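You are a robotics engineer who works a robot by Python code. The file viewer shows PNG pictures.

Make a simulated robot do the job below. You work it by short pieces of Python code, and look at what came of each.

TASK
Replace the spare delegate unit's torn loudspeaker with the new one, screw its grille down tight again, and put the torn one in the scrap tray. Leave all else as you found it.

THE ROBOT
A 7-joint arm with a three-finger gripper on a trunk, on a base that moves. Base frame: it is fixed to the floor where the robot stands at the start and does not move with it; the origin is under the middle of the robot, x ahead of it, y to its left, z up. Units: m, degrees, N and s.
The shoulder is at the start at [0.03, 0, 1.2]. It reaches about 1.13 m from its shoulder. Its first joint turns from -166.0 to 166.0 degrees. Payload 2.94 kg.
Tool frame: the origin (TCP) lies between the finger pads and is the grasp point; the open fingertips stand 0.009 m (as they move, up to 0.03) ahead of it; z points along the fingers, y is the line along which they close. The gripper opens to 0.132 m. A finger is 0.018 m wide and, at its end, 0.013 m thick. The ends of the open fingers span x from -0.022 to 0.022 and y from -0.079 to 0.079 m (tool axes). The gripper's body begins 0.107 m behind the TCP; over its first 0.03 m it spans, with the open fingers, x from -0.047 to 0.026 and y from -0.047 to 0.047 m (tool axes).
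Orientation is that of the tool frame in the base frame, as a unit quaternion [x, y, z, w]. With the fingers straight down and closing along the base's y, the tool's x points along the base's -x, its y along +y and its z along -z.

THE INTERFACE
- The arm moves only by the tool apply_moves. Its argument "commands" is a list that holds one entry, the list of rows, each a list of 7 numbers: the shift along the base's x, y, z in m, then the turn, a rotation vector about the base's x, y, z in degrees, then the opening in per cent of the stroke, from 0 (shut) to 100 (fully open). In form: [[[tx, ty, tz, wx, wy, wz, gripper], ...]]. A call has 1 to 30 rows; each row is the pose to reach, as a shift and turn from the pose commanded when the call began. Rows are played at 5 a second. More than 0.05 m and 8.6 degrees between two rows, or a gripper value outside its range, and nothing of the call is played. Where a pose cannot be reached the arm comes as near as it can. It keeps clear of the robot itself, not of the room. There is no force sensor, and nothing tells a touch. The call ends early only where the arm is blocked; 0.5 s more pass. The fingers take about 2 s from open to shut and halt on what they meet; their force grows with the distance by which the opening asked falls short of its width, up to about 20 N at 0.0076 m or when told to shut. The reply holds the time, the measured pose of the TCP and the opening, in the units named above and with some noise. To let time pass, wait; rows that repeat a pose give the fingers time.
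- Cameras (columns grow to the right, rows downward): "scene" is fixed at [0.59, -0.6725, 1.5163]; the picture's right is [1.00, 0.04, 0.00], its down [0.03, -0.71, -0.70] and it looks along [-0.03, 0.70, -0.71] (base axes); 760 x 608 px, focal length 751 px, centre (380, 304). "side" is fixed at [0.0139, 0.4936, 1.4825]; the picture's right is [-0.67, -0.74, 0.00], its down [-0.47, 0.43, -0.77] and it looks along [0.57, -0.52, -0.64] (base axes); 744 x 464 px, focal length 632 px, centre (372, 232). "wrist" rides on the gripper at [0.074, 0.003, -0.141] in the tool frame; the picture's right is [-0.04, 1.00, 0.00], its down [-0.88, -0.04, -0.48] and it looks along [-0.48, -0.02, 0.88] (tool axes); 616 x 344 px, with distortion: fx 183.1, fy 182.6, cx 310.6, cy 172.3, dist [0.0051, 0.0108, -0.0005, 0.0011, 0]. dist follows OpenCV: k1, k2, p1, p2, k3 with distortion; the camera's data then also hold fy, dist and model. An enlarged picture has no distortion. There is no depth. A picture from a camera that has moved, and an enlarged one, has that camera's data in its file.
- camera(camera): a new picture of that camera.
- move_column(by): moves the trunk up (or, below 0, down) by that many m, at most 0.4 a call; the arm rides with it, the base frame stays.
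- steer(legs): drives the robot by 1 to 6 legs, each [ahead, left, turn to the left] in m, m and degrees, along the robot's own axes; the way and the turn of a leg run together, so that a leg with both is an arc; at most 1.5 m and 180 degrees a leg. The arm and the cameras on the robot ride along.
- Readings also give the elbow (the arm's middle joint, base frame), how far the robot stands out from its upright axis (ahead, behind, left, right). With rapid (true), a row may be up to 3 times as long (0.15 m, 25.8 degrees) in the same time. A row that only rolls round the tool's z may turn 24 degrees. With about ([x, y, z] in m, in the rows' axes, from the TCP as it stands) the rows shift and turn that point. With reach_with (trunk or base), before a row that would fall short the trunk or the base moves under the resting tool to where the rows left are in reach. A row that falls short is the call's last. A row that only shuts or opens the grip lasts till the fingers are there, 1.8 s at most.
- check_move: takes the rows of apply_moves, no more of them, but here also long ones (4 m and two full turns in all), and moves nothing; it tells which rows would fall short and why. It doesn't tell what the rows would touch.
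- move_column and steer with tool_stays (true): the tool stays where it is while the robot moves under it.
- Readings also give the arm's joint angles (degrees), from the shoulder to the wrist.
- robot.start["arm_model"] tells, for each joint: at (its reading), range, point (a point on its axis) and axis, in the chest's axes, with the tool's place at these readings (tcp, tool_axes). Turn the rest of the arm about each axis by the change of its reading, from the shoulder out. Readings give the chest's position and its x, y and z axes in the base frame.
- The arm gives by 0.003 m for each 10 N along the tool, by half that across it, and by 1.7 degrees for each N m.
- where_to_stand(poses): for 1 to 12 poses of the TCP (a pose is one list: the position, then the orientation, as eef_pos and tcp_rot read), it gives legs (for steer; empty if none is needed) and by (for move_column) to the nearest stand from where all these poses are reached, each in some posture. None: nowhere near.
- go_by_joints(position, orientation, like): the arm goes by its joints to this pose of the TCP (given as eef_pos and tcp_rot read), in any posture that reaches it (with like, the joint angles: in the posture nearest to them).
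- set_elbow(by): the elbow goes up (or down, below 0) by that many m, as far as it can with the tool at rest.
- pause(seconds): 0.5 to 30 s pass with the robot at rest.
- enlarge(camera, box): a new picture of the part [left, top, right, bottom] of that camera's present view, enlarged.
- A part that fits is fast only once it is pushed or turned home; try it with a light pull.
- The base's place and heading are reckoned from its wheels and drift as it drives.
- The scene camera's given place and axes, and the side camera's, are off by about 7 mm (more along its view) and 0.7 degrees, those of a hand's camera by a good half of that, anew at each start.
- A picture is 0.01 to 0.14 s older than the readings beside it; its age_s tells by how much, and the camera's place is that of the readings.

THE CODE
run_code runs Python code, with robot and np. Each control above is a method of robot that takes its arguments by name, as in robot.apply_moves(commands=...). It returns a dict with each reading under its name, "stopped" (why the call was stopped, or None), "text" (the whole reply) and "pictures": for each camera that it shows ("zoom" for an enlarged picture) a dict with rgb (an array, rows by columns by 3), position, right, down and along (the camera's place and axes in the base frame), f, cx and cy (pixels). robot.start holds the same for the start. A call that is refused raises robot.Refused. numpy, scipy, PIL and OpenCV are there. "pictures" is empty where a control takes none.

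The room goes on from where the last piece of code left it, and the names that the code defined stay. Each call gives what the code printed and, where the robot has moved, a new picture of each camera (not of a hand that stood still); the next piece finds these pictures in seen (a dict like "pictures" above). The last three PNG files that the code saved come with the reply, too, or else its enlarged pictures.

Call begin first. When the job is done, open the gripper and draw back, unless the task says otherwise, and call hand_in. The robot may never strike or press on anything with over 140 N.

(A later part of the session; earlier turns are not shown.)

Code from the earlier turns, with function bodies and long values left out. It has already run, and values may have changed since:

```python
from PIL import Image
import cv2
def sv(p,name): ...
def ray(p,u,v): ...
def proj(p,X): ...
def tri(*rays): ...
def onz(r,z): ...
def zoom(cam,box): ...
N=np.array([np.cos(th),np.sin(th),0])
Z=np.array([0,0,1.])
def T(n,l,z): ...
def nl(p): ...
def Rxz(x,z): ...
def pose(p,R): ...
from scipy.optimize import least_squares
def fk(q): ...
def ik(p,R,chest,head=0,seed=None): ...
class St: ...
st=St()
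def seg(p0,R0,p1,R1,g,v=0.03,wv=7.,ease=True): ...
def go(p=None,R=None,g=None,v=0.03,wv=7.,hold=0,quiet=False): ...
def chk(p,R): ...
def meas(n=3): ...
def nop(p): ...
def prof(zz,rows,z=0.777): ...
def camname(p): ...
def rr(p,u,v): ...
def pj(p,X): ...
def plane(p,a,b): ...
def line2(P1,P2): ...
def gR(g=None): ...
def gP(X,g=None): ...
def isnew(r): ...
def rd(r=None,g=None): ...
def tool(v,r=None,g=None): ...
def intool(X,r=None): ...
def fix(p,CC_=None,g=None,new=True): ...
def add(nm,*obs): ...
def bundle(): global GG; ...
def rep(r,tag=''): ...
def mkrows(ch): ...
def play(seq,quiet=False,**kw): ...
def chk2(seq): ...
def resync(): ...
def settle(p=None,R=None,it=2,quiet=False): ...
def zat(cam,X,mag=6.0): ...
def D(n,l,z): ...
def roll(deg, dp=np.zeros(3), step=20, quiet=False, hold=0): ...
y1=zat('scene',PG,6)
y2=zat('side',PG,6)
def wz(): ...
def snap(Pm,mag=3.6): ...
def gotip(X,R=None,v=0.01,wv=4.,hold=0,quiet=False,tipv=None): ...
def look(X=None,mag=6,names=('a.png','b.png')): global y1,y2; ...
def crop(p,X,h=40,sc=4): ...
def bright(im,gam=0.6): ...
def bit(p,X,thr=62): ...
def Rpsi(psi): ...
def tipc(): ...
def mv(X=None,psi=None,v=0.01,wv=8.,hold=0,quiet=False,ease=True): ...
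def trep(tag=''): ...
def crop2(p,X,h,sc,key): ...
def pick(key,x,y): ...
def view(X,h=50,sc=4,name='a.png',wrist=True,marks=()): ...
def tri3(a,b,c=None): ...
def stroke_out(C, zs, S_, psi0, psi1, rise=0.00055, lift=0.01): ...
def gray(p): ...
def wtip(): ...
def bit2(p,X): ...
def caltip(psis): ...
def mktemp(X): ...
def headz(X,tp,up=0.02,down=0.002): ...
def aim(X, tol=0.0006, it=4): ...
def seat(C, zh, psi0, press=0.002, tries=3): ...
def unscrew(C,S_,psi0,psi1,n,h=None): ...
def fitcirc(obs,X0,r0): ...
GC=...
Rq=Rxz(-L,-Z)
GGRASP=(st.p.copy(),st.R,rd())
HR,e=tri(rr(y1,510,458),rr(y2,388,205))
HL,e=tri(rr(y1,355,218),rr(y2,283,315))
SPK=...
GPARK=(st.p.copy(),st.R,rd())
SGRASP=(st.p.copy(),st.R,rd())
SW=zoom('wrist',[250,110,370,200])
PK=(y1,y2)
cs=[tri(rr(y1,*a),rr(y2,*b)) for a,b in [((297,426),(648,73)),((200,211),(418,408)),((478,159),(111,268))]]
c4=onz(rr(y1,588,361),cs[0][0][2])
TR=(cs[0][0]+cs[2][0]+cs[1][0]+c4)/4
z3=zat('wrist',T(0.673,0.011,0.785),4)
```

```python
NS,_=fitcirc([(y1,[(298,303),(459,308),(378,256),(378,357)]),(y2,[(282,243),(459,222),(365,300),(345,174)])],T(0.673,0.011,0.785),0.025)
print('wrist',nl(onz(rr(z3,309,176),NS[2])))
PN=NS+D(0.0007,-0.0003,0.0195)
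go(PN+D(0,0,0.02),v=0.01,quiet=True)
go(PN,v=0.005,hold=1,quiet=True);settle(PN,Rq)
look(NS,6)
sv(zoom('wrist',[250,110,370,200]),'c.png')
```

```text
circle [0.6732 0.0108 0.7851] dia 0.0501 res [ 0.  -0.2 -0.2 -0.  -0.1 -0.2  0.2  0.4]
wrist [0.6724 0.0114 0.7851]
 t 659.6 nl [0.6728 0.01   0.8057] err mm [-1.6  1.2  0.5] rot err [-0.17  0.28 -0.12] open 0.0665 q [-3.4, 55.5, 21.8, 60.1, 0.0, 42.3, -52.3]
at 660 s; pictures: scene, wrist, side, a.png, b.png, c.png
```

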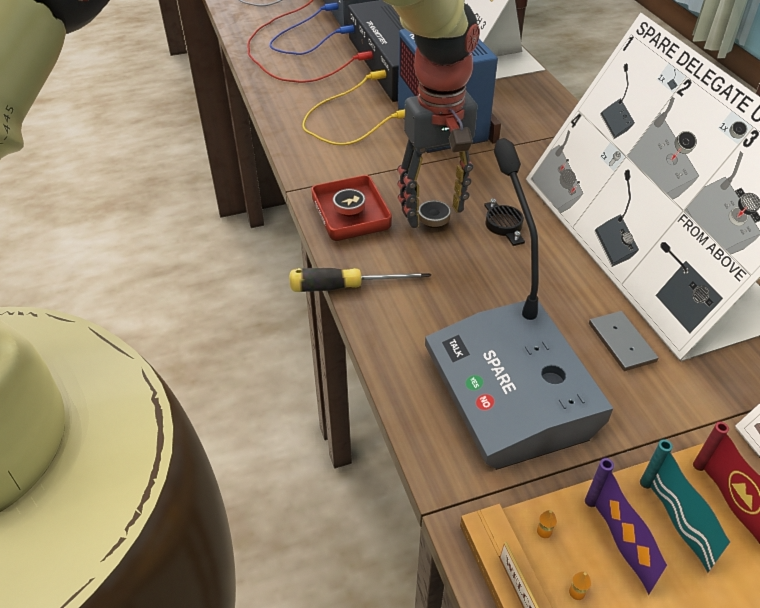

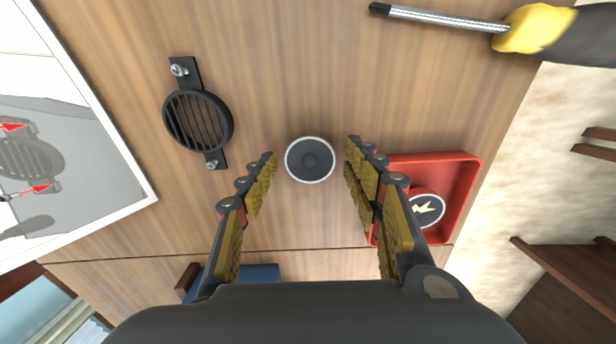

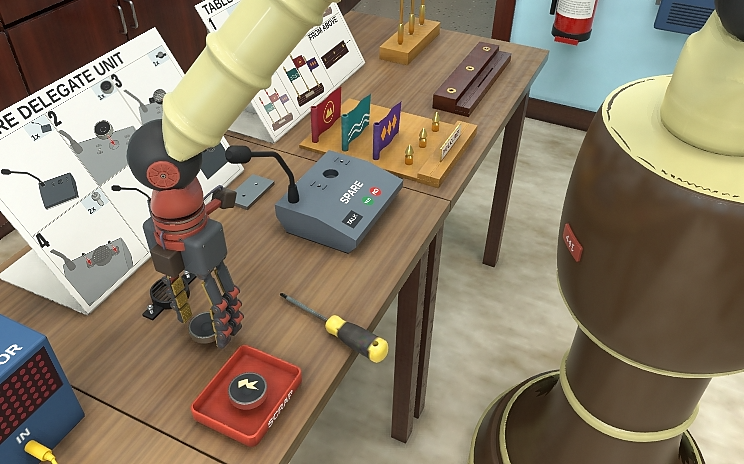

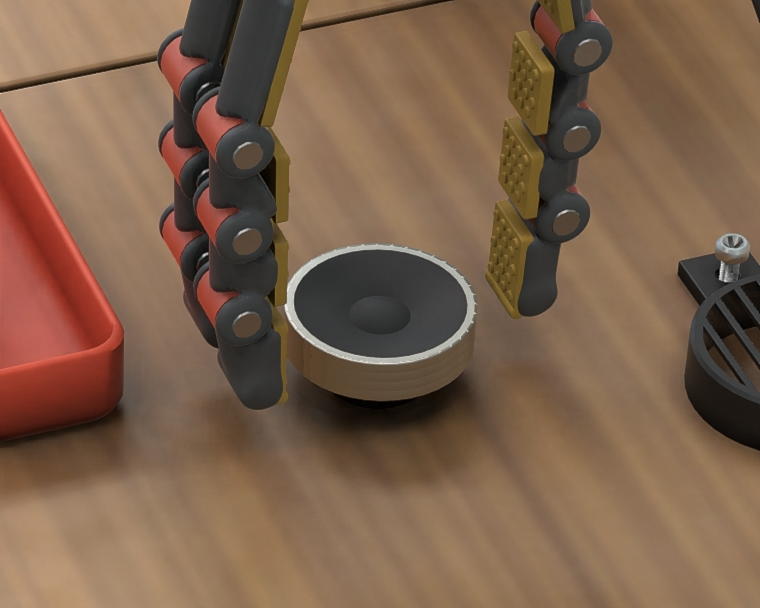

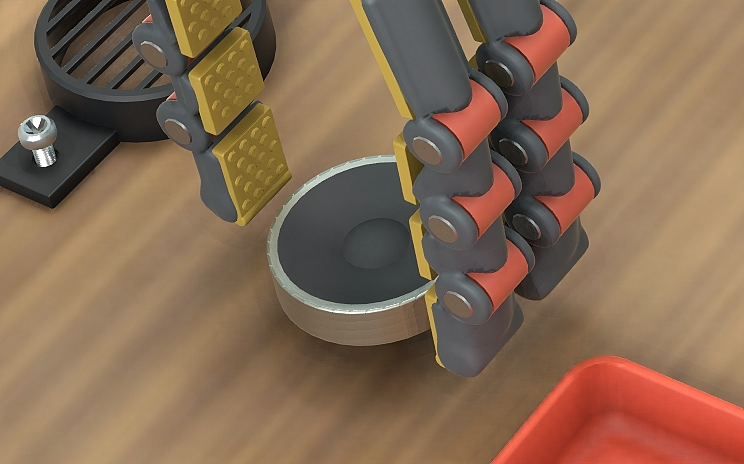

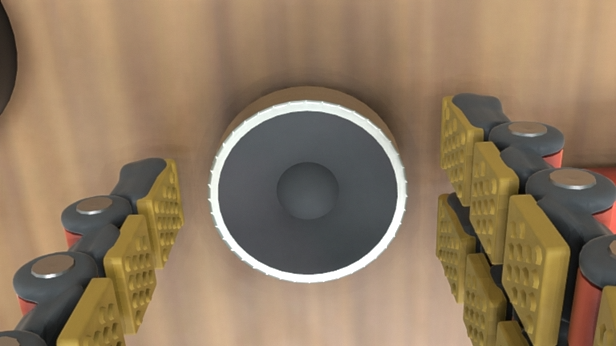

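```python
go(st.p+D(0.0005,0.0005,-0.001),hold=1,quiet=True)
go(g=0,hold=2)
go(st.p+D(0,0,0.03),v=0.005)
NW=zoom('wrist',[250,110,370,200])
Image.fromarray(np.hstack([SW['rgb'][:,150:470],NW['rgb'][:,150:470]])).save('a.png')
go(T(0.58,0.0,0.91),v=0.015,quiet=True)
go(T(0.58,-0.36,0.91),v=0.025,quiet=True)
go(T(0.678,-0.3608,0.88),v=0.012)
```

```text
t 661.7 nl [0.6736 0.0098 0.8049] err mm [-1.3  0.5  0.7] rot err [-0.2   0.12 -0.12] open 0.0492 q [-3.5, 55.7, 21.8, 60.0, 0.0, 42.2, -52.3] 
 t 663.7 nl [0.675  0.0102 0.8334] err mm [ 0.1  0.9 -0.8] rot err [-0.04  0.09 -0.12] open 0.0492 q [-3.5, 53.0, 21.6, 61.4, 0.1, 43.7, -52.3] 
 t 673.2 nl [ 0.6787 -0.3605  0.8787] err mm [ 0.7  0.3 -1.3] rot err [-0.07  0.34 -0.12] open 0.0492 q [26.9, 29.9, 32.3, 86.2, 0.3, 31.4, -82.9]
at 673 s; pictures: scene, wrist, side, a.png
```

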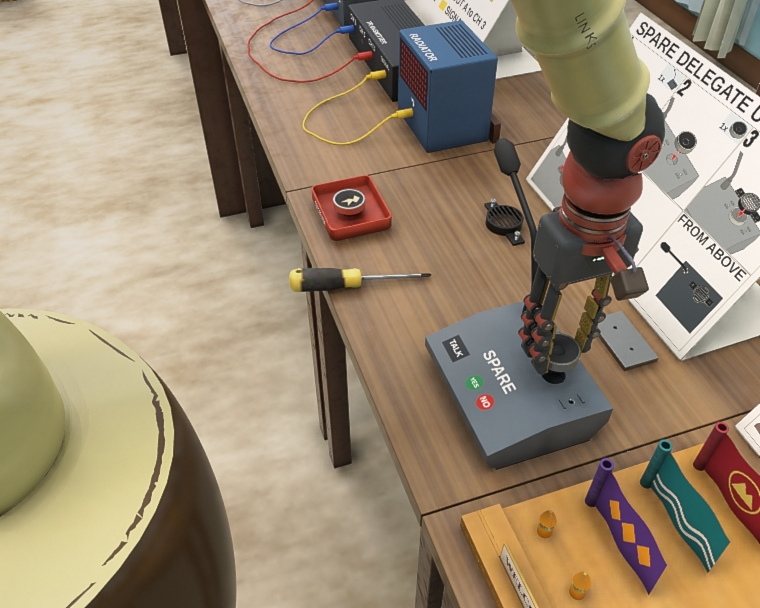

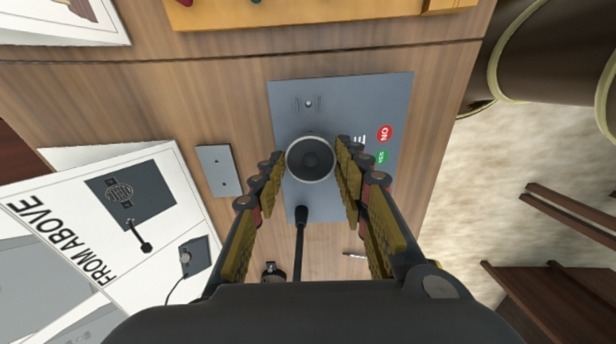

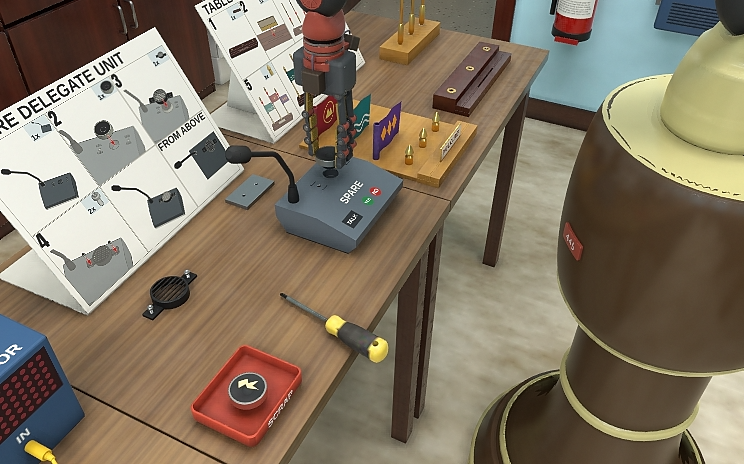

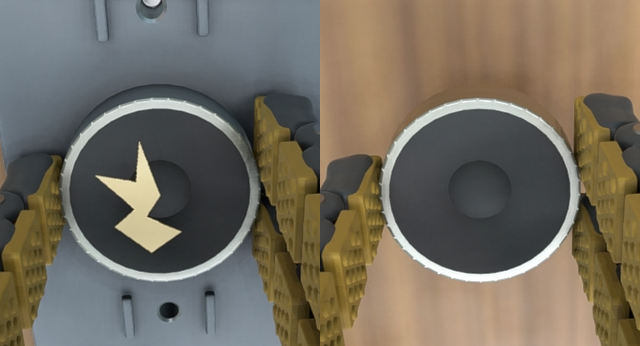

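```python
def aimp(X,tol=0.0005,it=5):
    for i in range(it):
        st.r=robot.pause(seconds=0.5);e=X-rd()[0];e[2]=0
        if np.linalg.norm(e)<tol: break
        go(st.p+e*0.7,quiet=True)
    rep(st.r,'aim')
Xp=SGRASP[2][0]
go(T(0.678,-0.3612,0.8625),v=0.004,quiet=True);aimp(Xp)
for zt in (0.859,0.856,0.853,0.850,0.848):
    p_=st.p.copy();p_[2]=zt;go(p_,v=0.0015,hold=1)
    if rd()[0][2]-zt>0.0028: print('held up');break
look(SPK,6)
```

```text
aim t 679.9 nl [ 0.6794 -0.3605  0.8621] err mm [ 1.   1.8 -0.4] rot err [-0.17  0.28  0.04] open 0.0492 q [27.0, 31.5, 32.9, 85.4, 0.2, 30.0, -82.9] 
 t 681.3 nl [ 0.6789 -0.3609  0.8587] err mm [ 0.5  1.3 -0.3] rot err [-0.11  0.18  0.04] open 0.0492 q [27.0, 31.8, 33.1, 85.3, 0.3, 29.7, -83.0] 
 t 682.7 nl [ 0.6769 -0.3611  0.856 ] err mm [-1.5  1.2  0. ] rot err [-0.17  0.28  0.04] open 0.0492 q [27.0, 32.1, 33.1, 85.1, 0.1, 29.5, -82.9] 
 t 683.9 nl [ 0.6781 -0.3607  0.8523] err mm [-0.3  1.6 -0.7] rot err [-0.17  0.28  0.04] open 0.0492 q [27.0, 32.4, 33.2, 84.9, 0.1, 29.3, -82.8] 
 t 685.2 nl [ 0.6786 -0.361   0.8512] err mm [0.3 1.2 1.2] rot err [-0.17  0.28 -0.12] open 0.0492 q [27.0, 32.5, 33.3, 84.9, 0.0, 29.0, -82.7] 
 t 685.9 nl [ 0.6771 -0.3607  0.8507] err mm [-1.2  1.5  2.7] rot err [-0.27  0.22 -0.12] open 0.0492 q [27.0, 32.6, 33.4, 84.9, -0.1, 28.8, -82.7]
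at 686 s; pictures: scene, wrist, side, a.png, b.png
```

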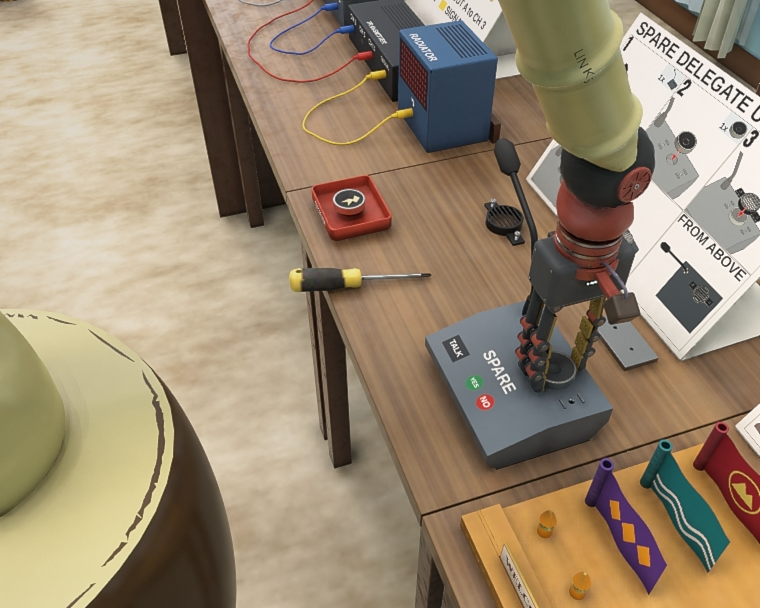

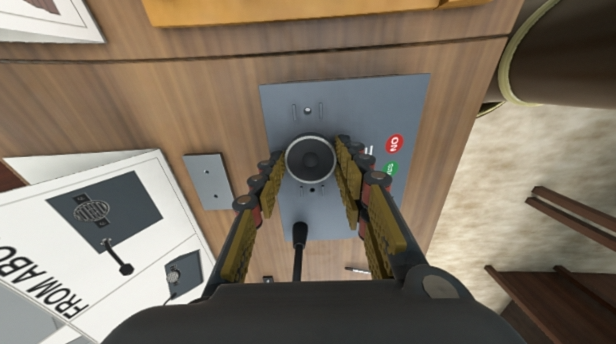

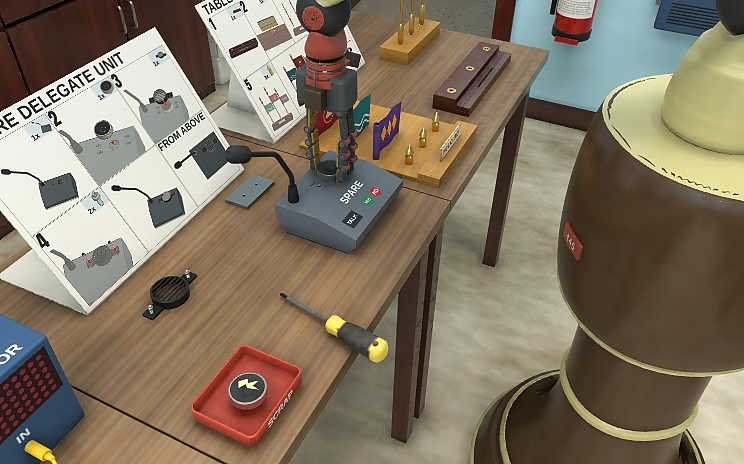

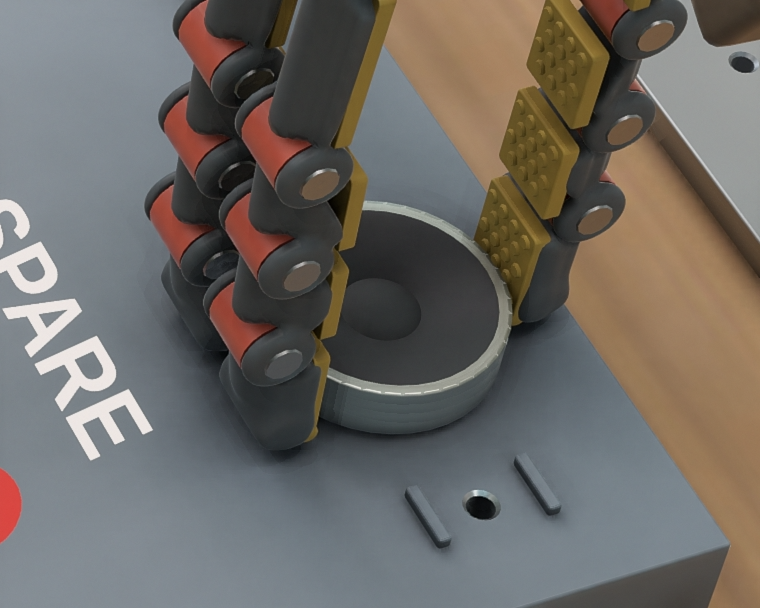

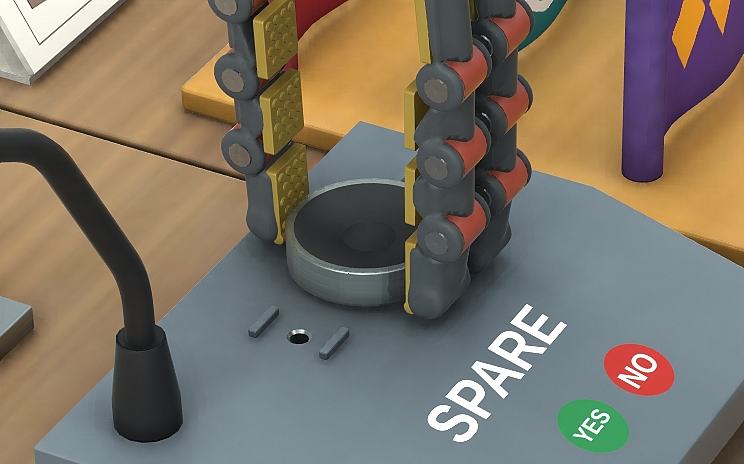

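```python
for zt in (0.8465,0.845,0.8435):
    p_=st.p.copy();p_[2]=zt;go(p_,v=0.001,hold=2)
    if rd()[0][2]<0.8485: break
look(SPK,6)
```

```text
t 686.8 nl [ 0.6789 -0.3615  0.8474] err mm [0.5 0.8 0.9] rot err [-0.27  0.22 -0.12] open 0.0492 q [26.9, 32.8, 33.5, 84.8, -0.1, 28.6, -82.6]
at 687 s; pictures: scene, wrist, side, a.png, b.png
```

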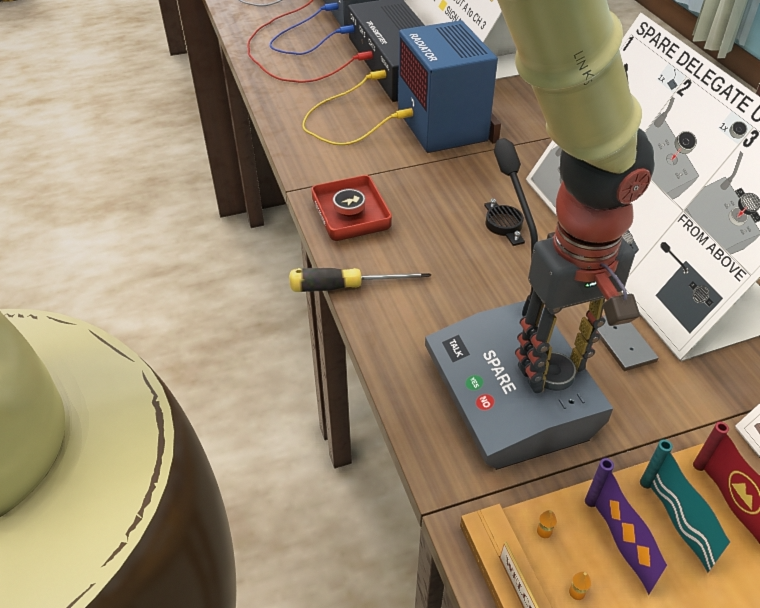

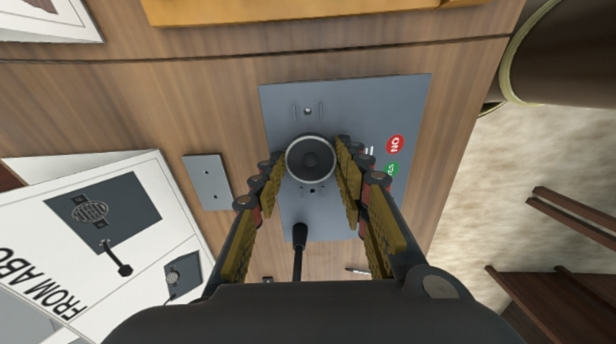

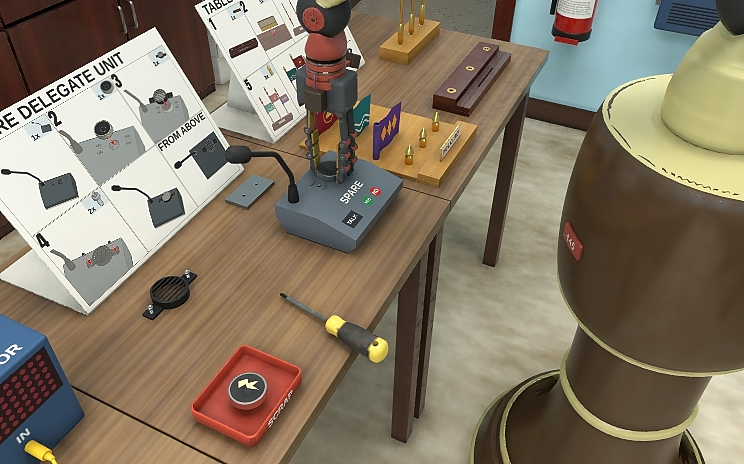

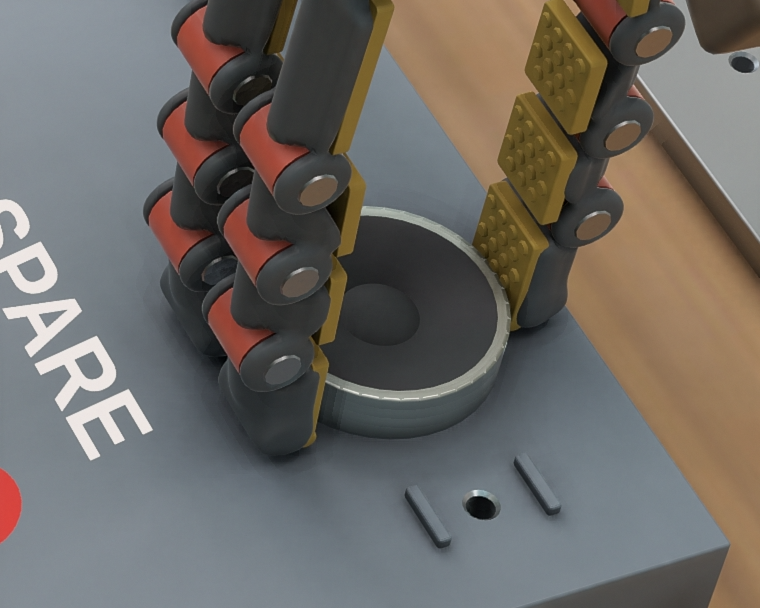

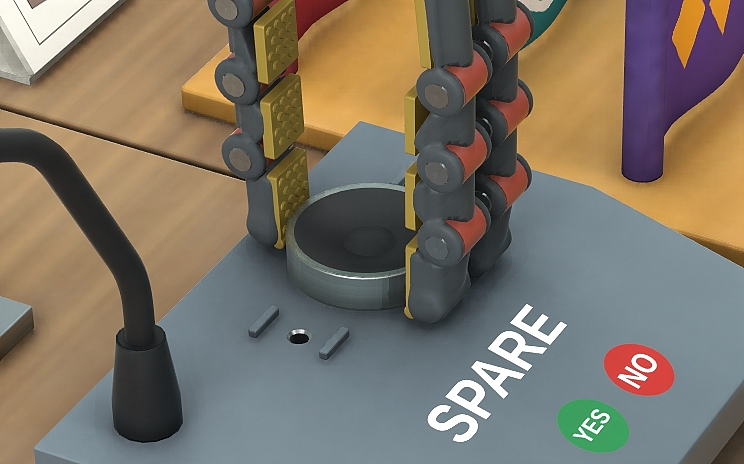

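```python
p_=st.p.copy();p_[2]=0.8442;go(p_,v=0.001,hold=2)
p_[2]=0.8465;go(p_,v=0.001,hold=1)
go(g=50,hold=4)
go(st.p+D(0,0,0.06),v=0.01,quiet=True)
go(T(0.58,-0.36,0.95),v=0.02)
look(T(0.66,-0.36,0.835),4.5)
```

```text
t 688.3 nl [ 0.6789 -0.3616  0.8474] err mm [0.6 0.7 3.2] rot err [-0.11  0.18 -0.12] open 0.0492 q [27.0, 33.0, 33.4, 84.6, 0.1, 28.8, -82.9] 
 t 689.6 nl [ 0.679  -0.3615  0.8474] err mm [0.6 0.8 0.9] rot err [-0.11  0.18 -0.12] open 0.0492 q [27.0, 32.8, 33.5, 84.7, 0.0, 28.6, -82.7] 
 t 691.2 nl [ 0.6783 -0.36    0.8465] err mm [-0.1  2.2  0. ] rot err [-0.11  0.18 -0.12] open 0.0664 q [27.0, 32.9, 33.5, 84.7, 0.1, 28.6, -82.8] 
 t 695.3 nl [ 0.58   -0.3572  0.9507] err mm [-0.   2.8  0.7] rot err [-0.14  0.02 -0.12] open 0.0664 q [25.2, 12.6, 34.9, 102.6, 0.0, 29.6, -80.9]
at 695 s; pictures: scene, wrist, side, a.png, b.png
```

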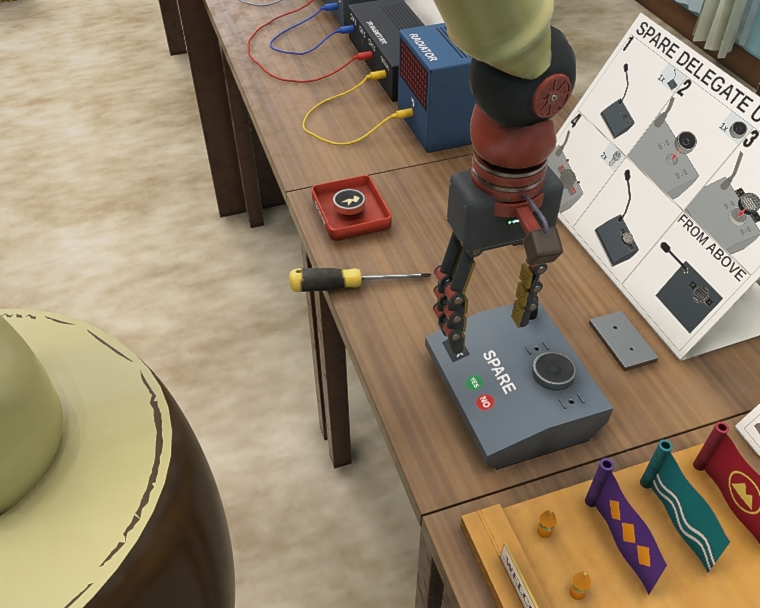

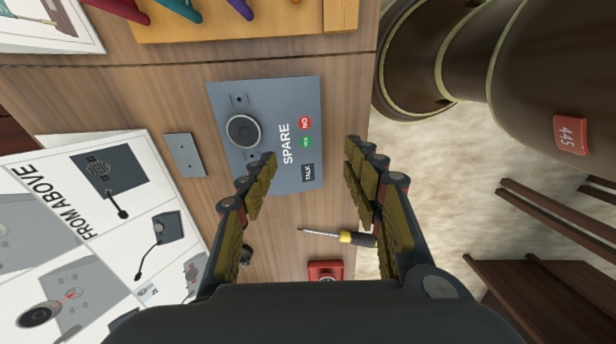

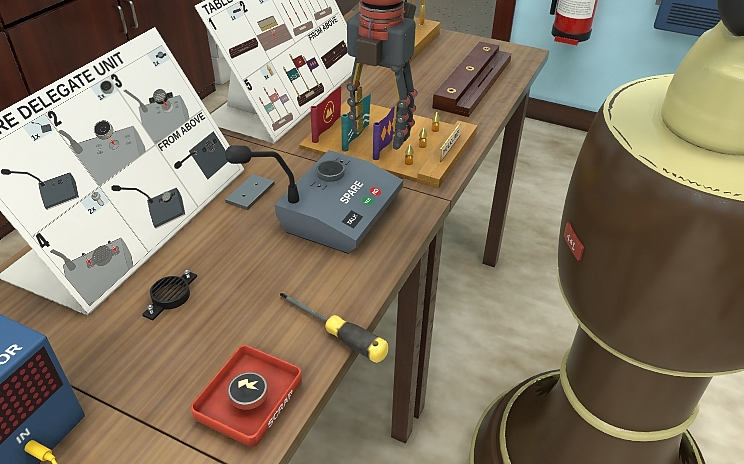

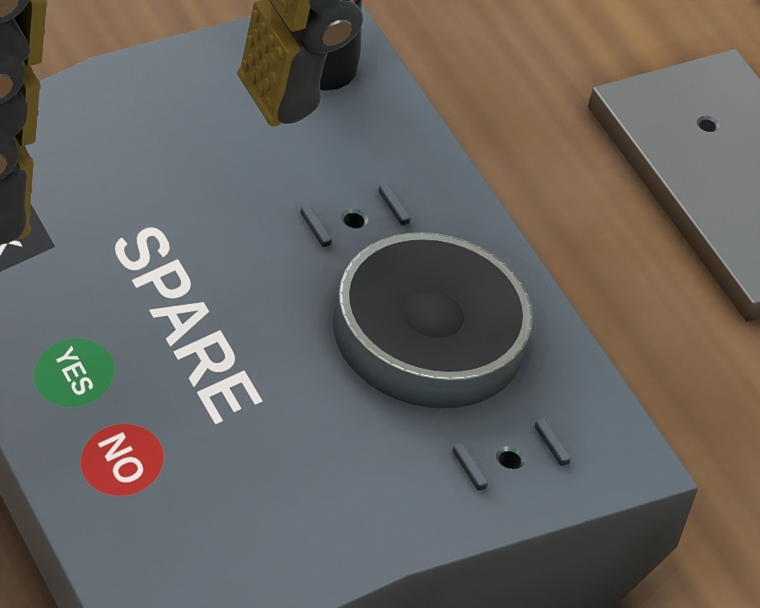

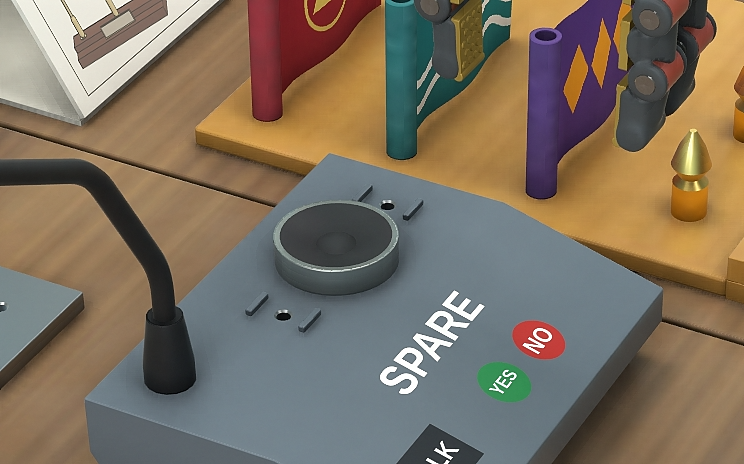

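```python
go(T(0.59,-0.03,0.95),g=54,v=0.03,quiet=True)
go(T(0.778,-0.03,0.95),Rq,v=0.025,quiet=True)
Xg=GPARK[2][0]+D(0,0.001,0.0005)
go(Xg+D(0.001,-0.001,0.03),v=0.015,quiet=True)
go(Xg+D(0.001,-0.001,0),v=0.005,hold=1,quiet=True);aimp(Xg,0.0008,3)
look(T(0.777,-0.03,0.77),6)
sv(zoom('wrist',[220,90,400,230]),'c.png')
```

```text
aim t 707.7 nl [ 0.7764 -0.0285  0.7946] err mm [-1.2  1.6  2.4] rot err [-0.1  -0.04  0.11] open 0.071 q [3.4, 67.5, 16.0, 44.7, 0.0, 51.6, -59.1]
at 708 s; pictures: scene, wrist, side, a.png, b.png, c.png
```

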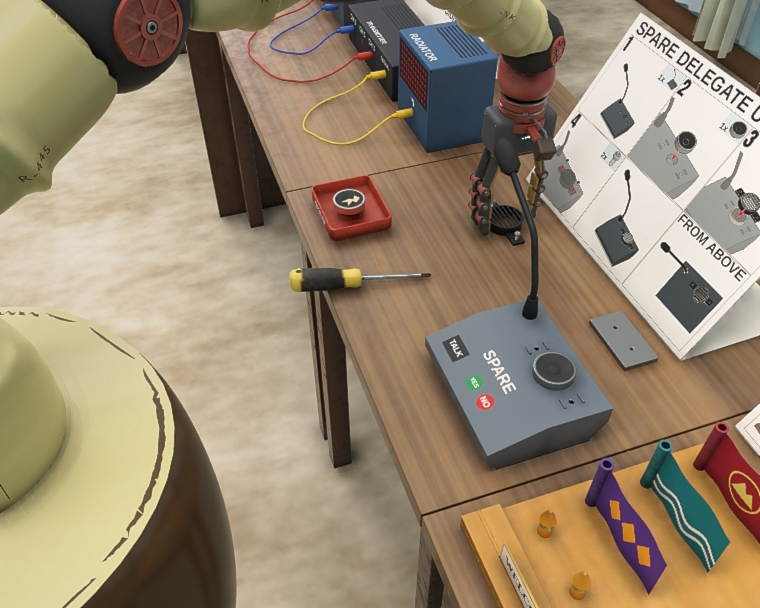

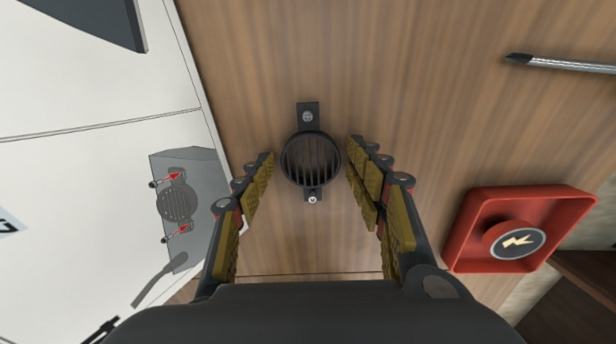

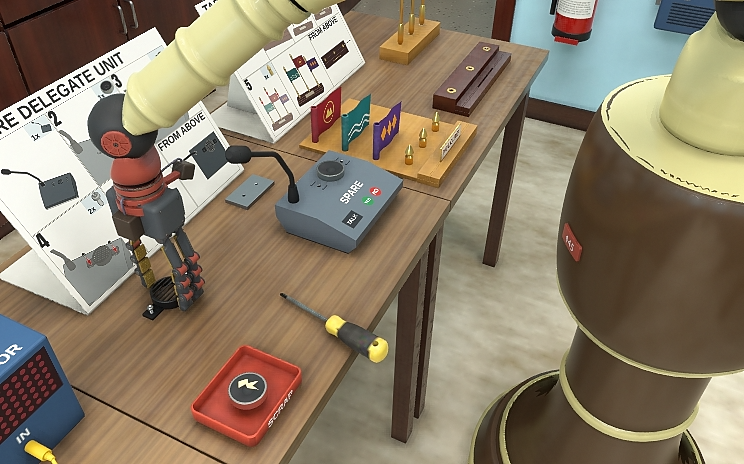

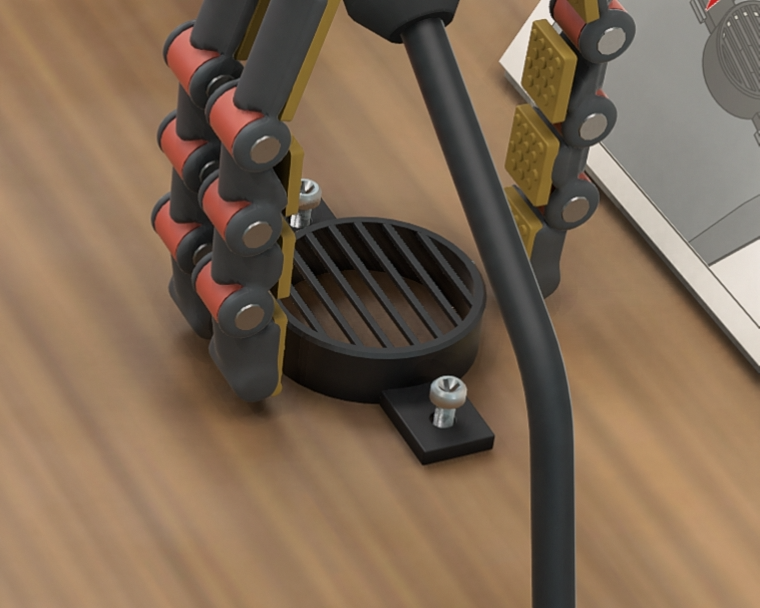

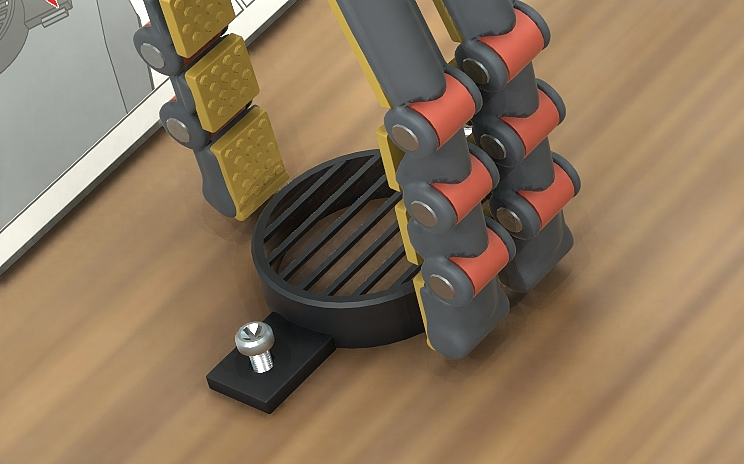

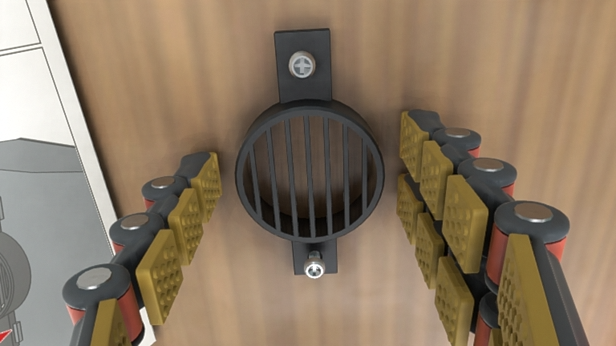

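```python
go(g=0,hold=2)
go(st.p+D(0,0,0.012),v=0.0012)
go(st.p+D(0,0,0.015),v=0.004)
look(tool([0,0,0.03]),6)
sv(zoom('wrist',[220,90,400,230]),'c.png')
```

```text
t 709.0 nl [ 0.7762 -0.0283  0.7949] err mm [-1.3  1.8  2.7] rot err [-0.01  0.02  0.11] open 0.0568 q [3.4, 67.6, 15.9, 44.6, 0.2, 51.6, -59.3] 
 t 711.8 nl [ 0.7775 -0.0274  0.8038] err mm [-0.1  2.7 -0.4] rot err [-0.04 -0.14  0.11] open 0.0568 q [3.3, 66.3, 16.0, 45.4, 0.1, 51.8, -59.1] 
 t 713.3 nl [ 0.7772 -0.0275  0.8196] err mm [-0.3  2.6  0.4] rot err [-0.04 -0.14  0.11] open 0.0568 q [3.3, 64.7, 16.1, 46.4, 0.1, 52.4, -59.2]
at 713 s; pictures: scene, wrist, side, a.png, b.png, c.png
```

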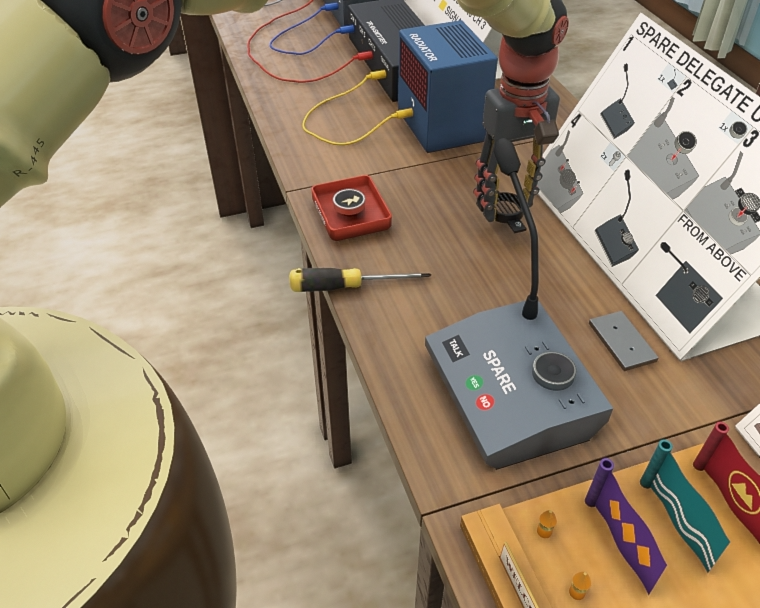

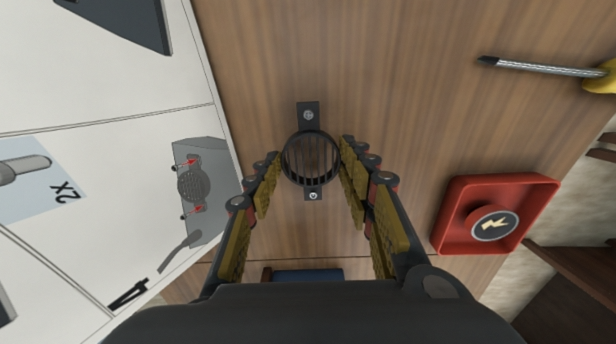

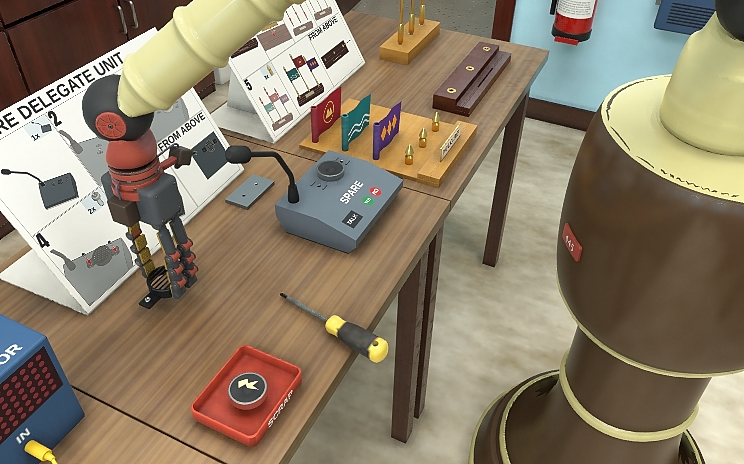

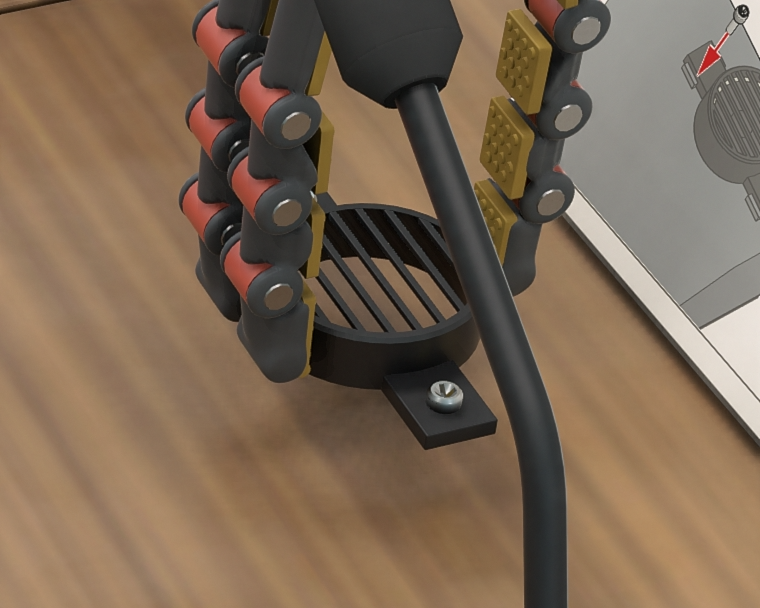

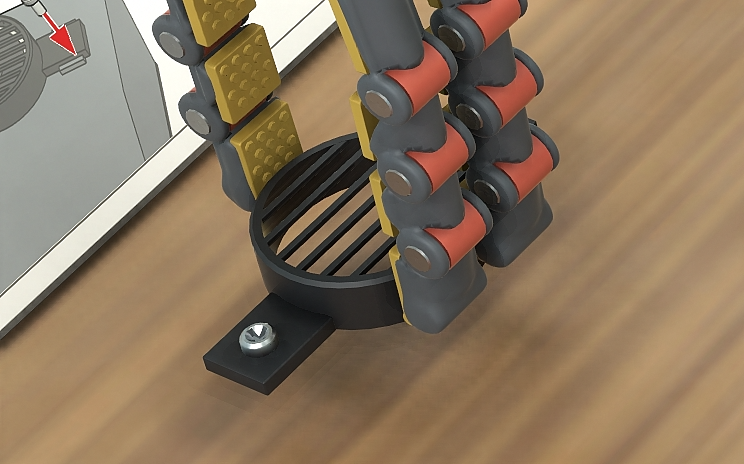

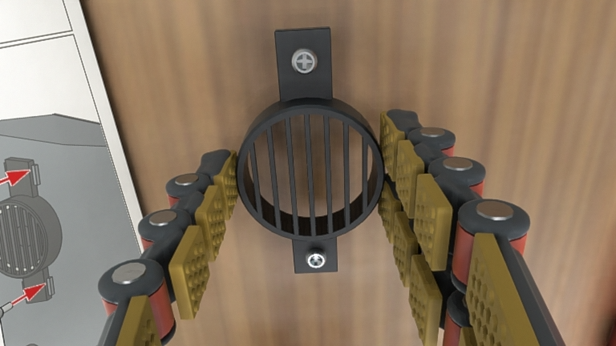

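```python
go(T(0.778,-0.03,0.95),v=0.015,quiet=True)
go(T(0.59,-0.03,0.95),v=0.02,quiet=True)
go(T(0.59,-0.36,0.93),v=0.02,quiet=True)
go(T(0.678,-0.363,0.89),v=0.012,quiet=True)
Xg=GGRASP[2][0];print(nl(Xg))
go(T(0.6785,-0.3638,0.866),v=0.004,quiet=True);aimp(Xg,0.0007,3)
look(GC+D(0,0,0.005),6)
z3=zoom('wrist',[220,90,400,230]);sv(z3,'c.png')
```

```text
[ 0.6792 -0.3631  0.848 ]
aim t 731.5 nl [ 0.6787 -0.3636  0.868 ] err mm [-0.8  1.9  2. ] rot err [-0.26 -0.01  0.11] open 0.0568 q [27.3, 30.2, 34.5, 84.4, -0.2, 30.7, -82.9]
at 731 s; pictures: scene, wrist, side, a.png, b.png, c.png
```

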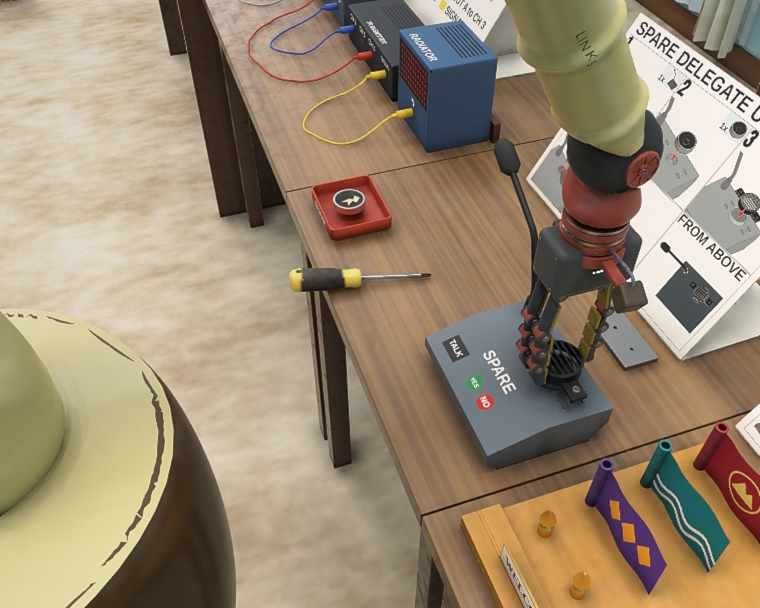

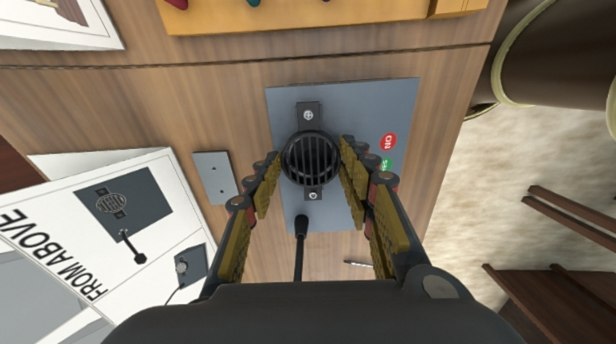

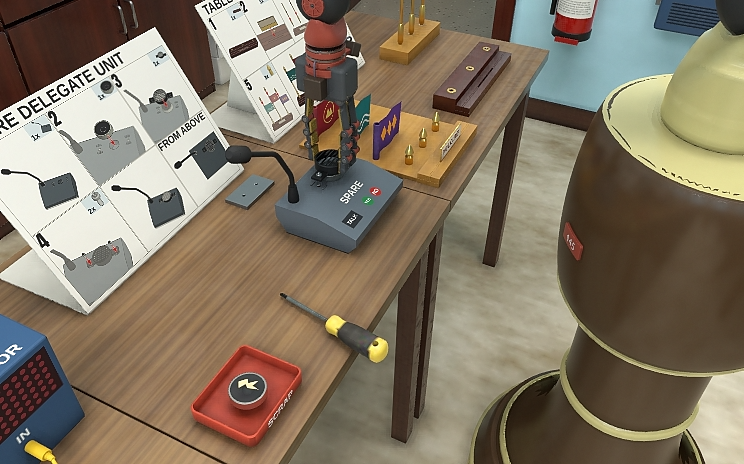

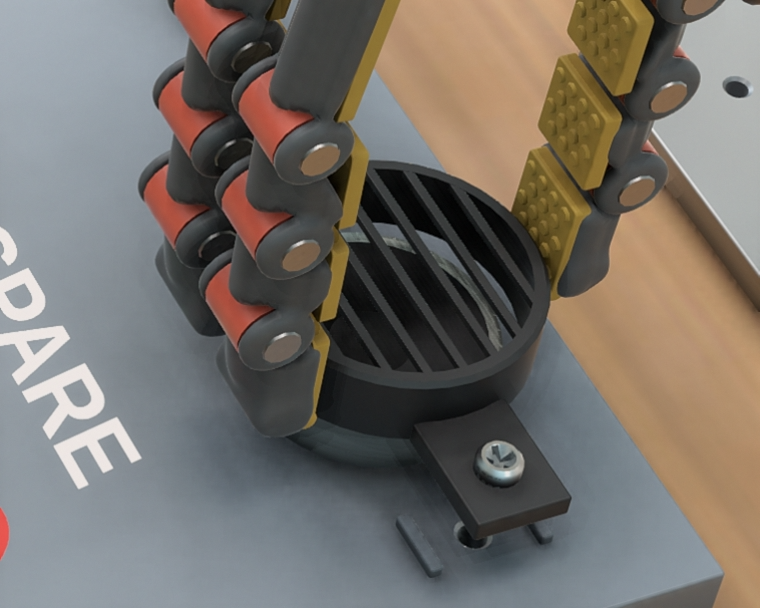

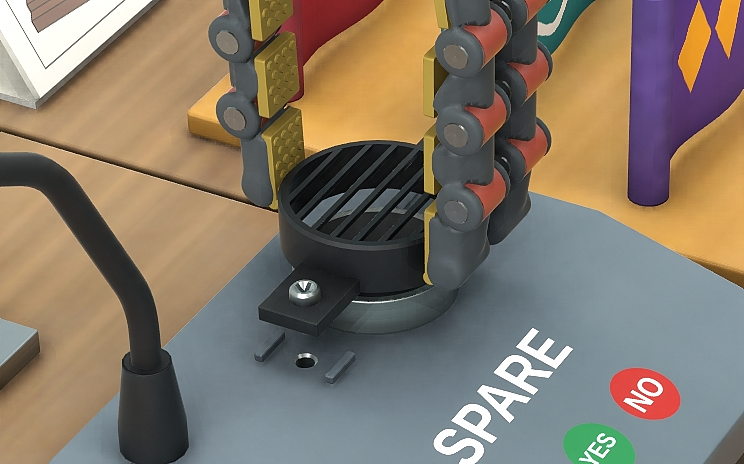

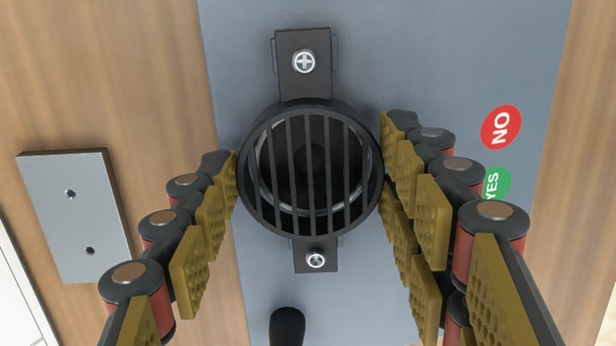

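```python
def ringpos(a,b):
    def f(x): return [np.linalg.norm(onz(rr(p,*uv),x[2])[:2]-x[:2])-0.029 for p,pts in ((y1,a),(y2,b)) for uv in pts]
    s=least_squares(f,GC+[0,0,0.01]);print('ring',(nl(s.x-GC)*1000).round(1),np.round(np.array(s.fun)*1000,1));return s.x
Xr=ringpos([(400,162),(551,290),(420,386)],[(279,200),(375,140),(375,252)])
dz=Xr[2]-GC[2]
for p,old,new in [(y1,(452,570),(476,528)),(y1,(548,545),(571,498)),(y2,(259,357),(259,307)),(y2,(319,375),(317,324))]:
    print((nl(onz(rr(p,*new),0.8208+dz)-onz(rr(p,*old),0.8208))*1000).round(1))
print('screw R',nl(onz(rr(y1,501,457),0.8252+dz)-HR)*1000,'screw L',nl(onz(rr(y2,304,287),0.8252+dz)-HL)*1000)
```

```text
ring [-0.1 -1.7 16.9] [-0.4  0.6 -0.7 -0.5  0.5  0.7]
[ 0.1 -3.1 16.9]
[ 0.2 -1.9 16.9]
[-0.1 -1.5 16.9]
[ 0.7 -1.6 16.9]
screw R [ 0.0936 -1.5359 25.9746] screw L [-0.725  -0.9338 25.8485]
at 731 s; pictures: none, as the robot has not moved
```

```python
XV=GC+D(0,0,0.005)
t1=gray(y1)[457-20:457+26,501-22:501+20].copy();t2=gray(y2)[287-8:287+14,304-14:304+14].copy()
off0=D(0.0001,-0.0016,0.0169)
A0=onz(rr(y1,501,457),0.8252+dz);B0=onz(rr(y2,304,287),0.8252+dz)
def subpk(res):
    i,j=np.unravel_index(np.argmax(res),res.shape)
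    f=lambda a,b,c:0.5*(a-c)/(a-2*b+c)
    return j+f(*res[i,j-1:j+2]),i+f(*res[i-1:i+2,j]),res[i,j]
def gtrack():
    look(XV,6,names=None)
    u,v,s1=subpk(cv2.matchTemplate(gray(y1)[380:580,420:580],t1,cv2.TM_CCOEFF_NORMED));a=rr(y1,u+420+22,v+380+20)
    u,v,s2=subpk(cv2.matchTemplate(gray(y2)[240:380,260:350],t2,cv2.TM_CCOEFF_NORMED));b=rr(y2,u+260+14,v+240+8)
    d_,e=tri((a[0]-A0,a[1]),(b[0]-B0,b[1]));o=d_+off0
    print('   grille off mm',(nl(o)*1000).round(1),round(float(s1),2),round(float(s2),2));return o
def gservo(dz_,tol=0.0005,it=5):
    o=gtrack()
    go(st.p-o*[0.8,0.8,0]+[0,0,dz_-o[2]],v=0.002,hold=1,quiet=True)
    for i in range(it):
        st.r=robot.pause(seconds=0.5);o=gtrack()
        if np.linalg.norm(o[:2])<tol: break
        go(st.p-o*[0.7,0.7,0],quiet=True)
    return o
o=gservo(0.0135)
o=gservo(0.0095)
rep(st.r);sv(y1,'a.png');sv(y2,'b.png')
```

```text
grille off mm [ 0.1 -1.6 16.9] 1.0 1.0
   grille off mm [ 0.3 -0.3 13. ] 0.98 0.91
   grille off mm [ 0.3 -0.3 13. ] 0.98 0.91
   grille off mm [ 0.6 -0.6 12.3] 0.99 0.96
   grille off mm [ 0.7 -0.5 12.3] 0.98 0.92
   grille off mm [ 0.4 -0.  12.3] 0.99 0.92
 t 735.7 nl [ 0.6795 -0.3623  0.8623] err mm [1.2 0.9 3.2] rot err [-0.29  0.24  0.11] open 0.0568 q [27.1, 30.9, 34.5, 83.9, -0.2, 30.6, -82.8]
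at 736 s; pictures: scene, wrist, side, a.png, b.png
```

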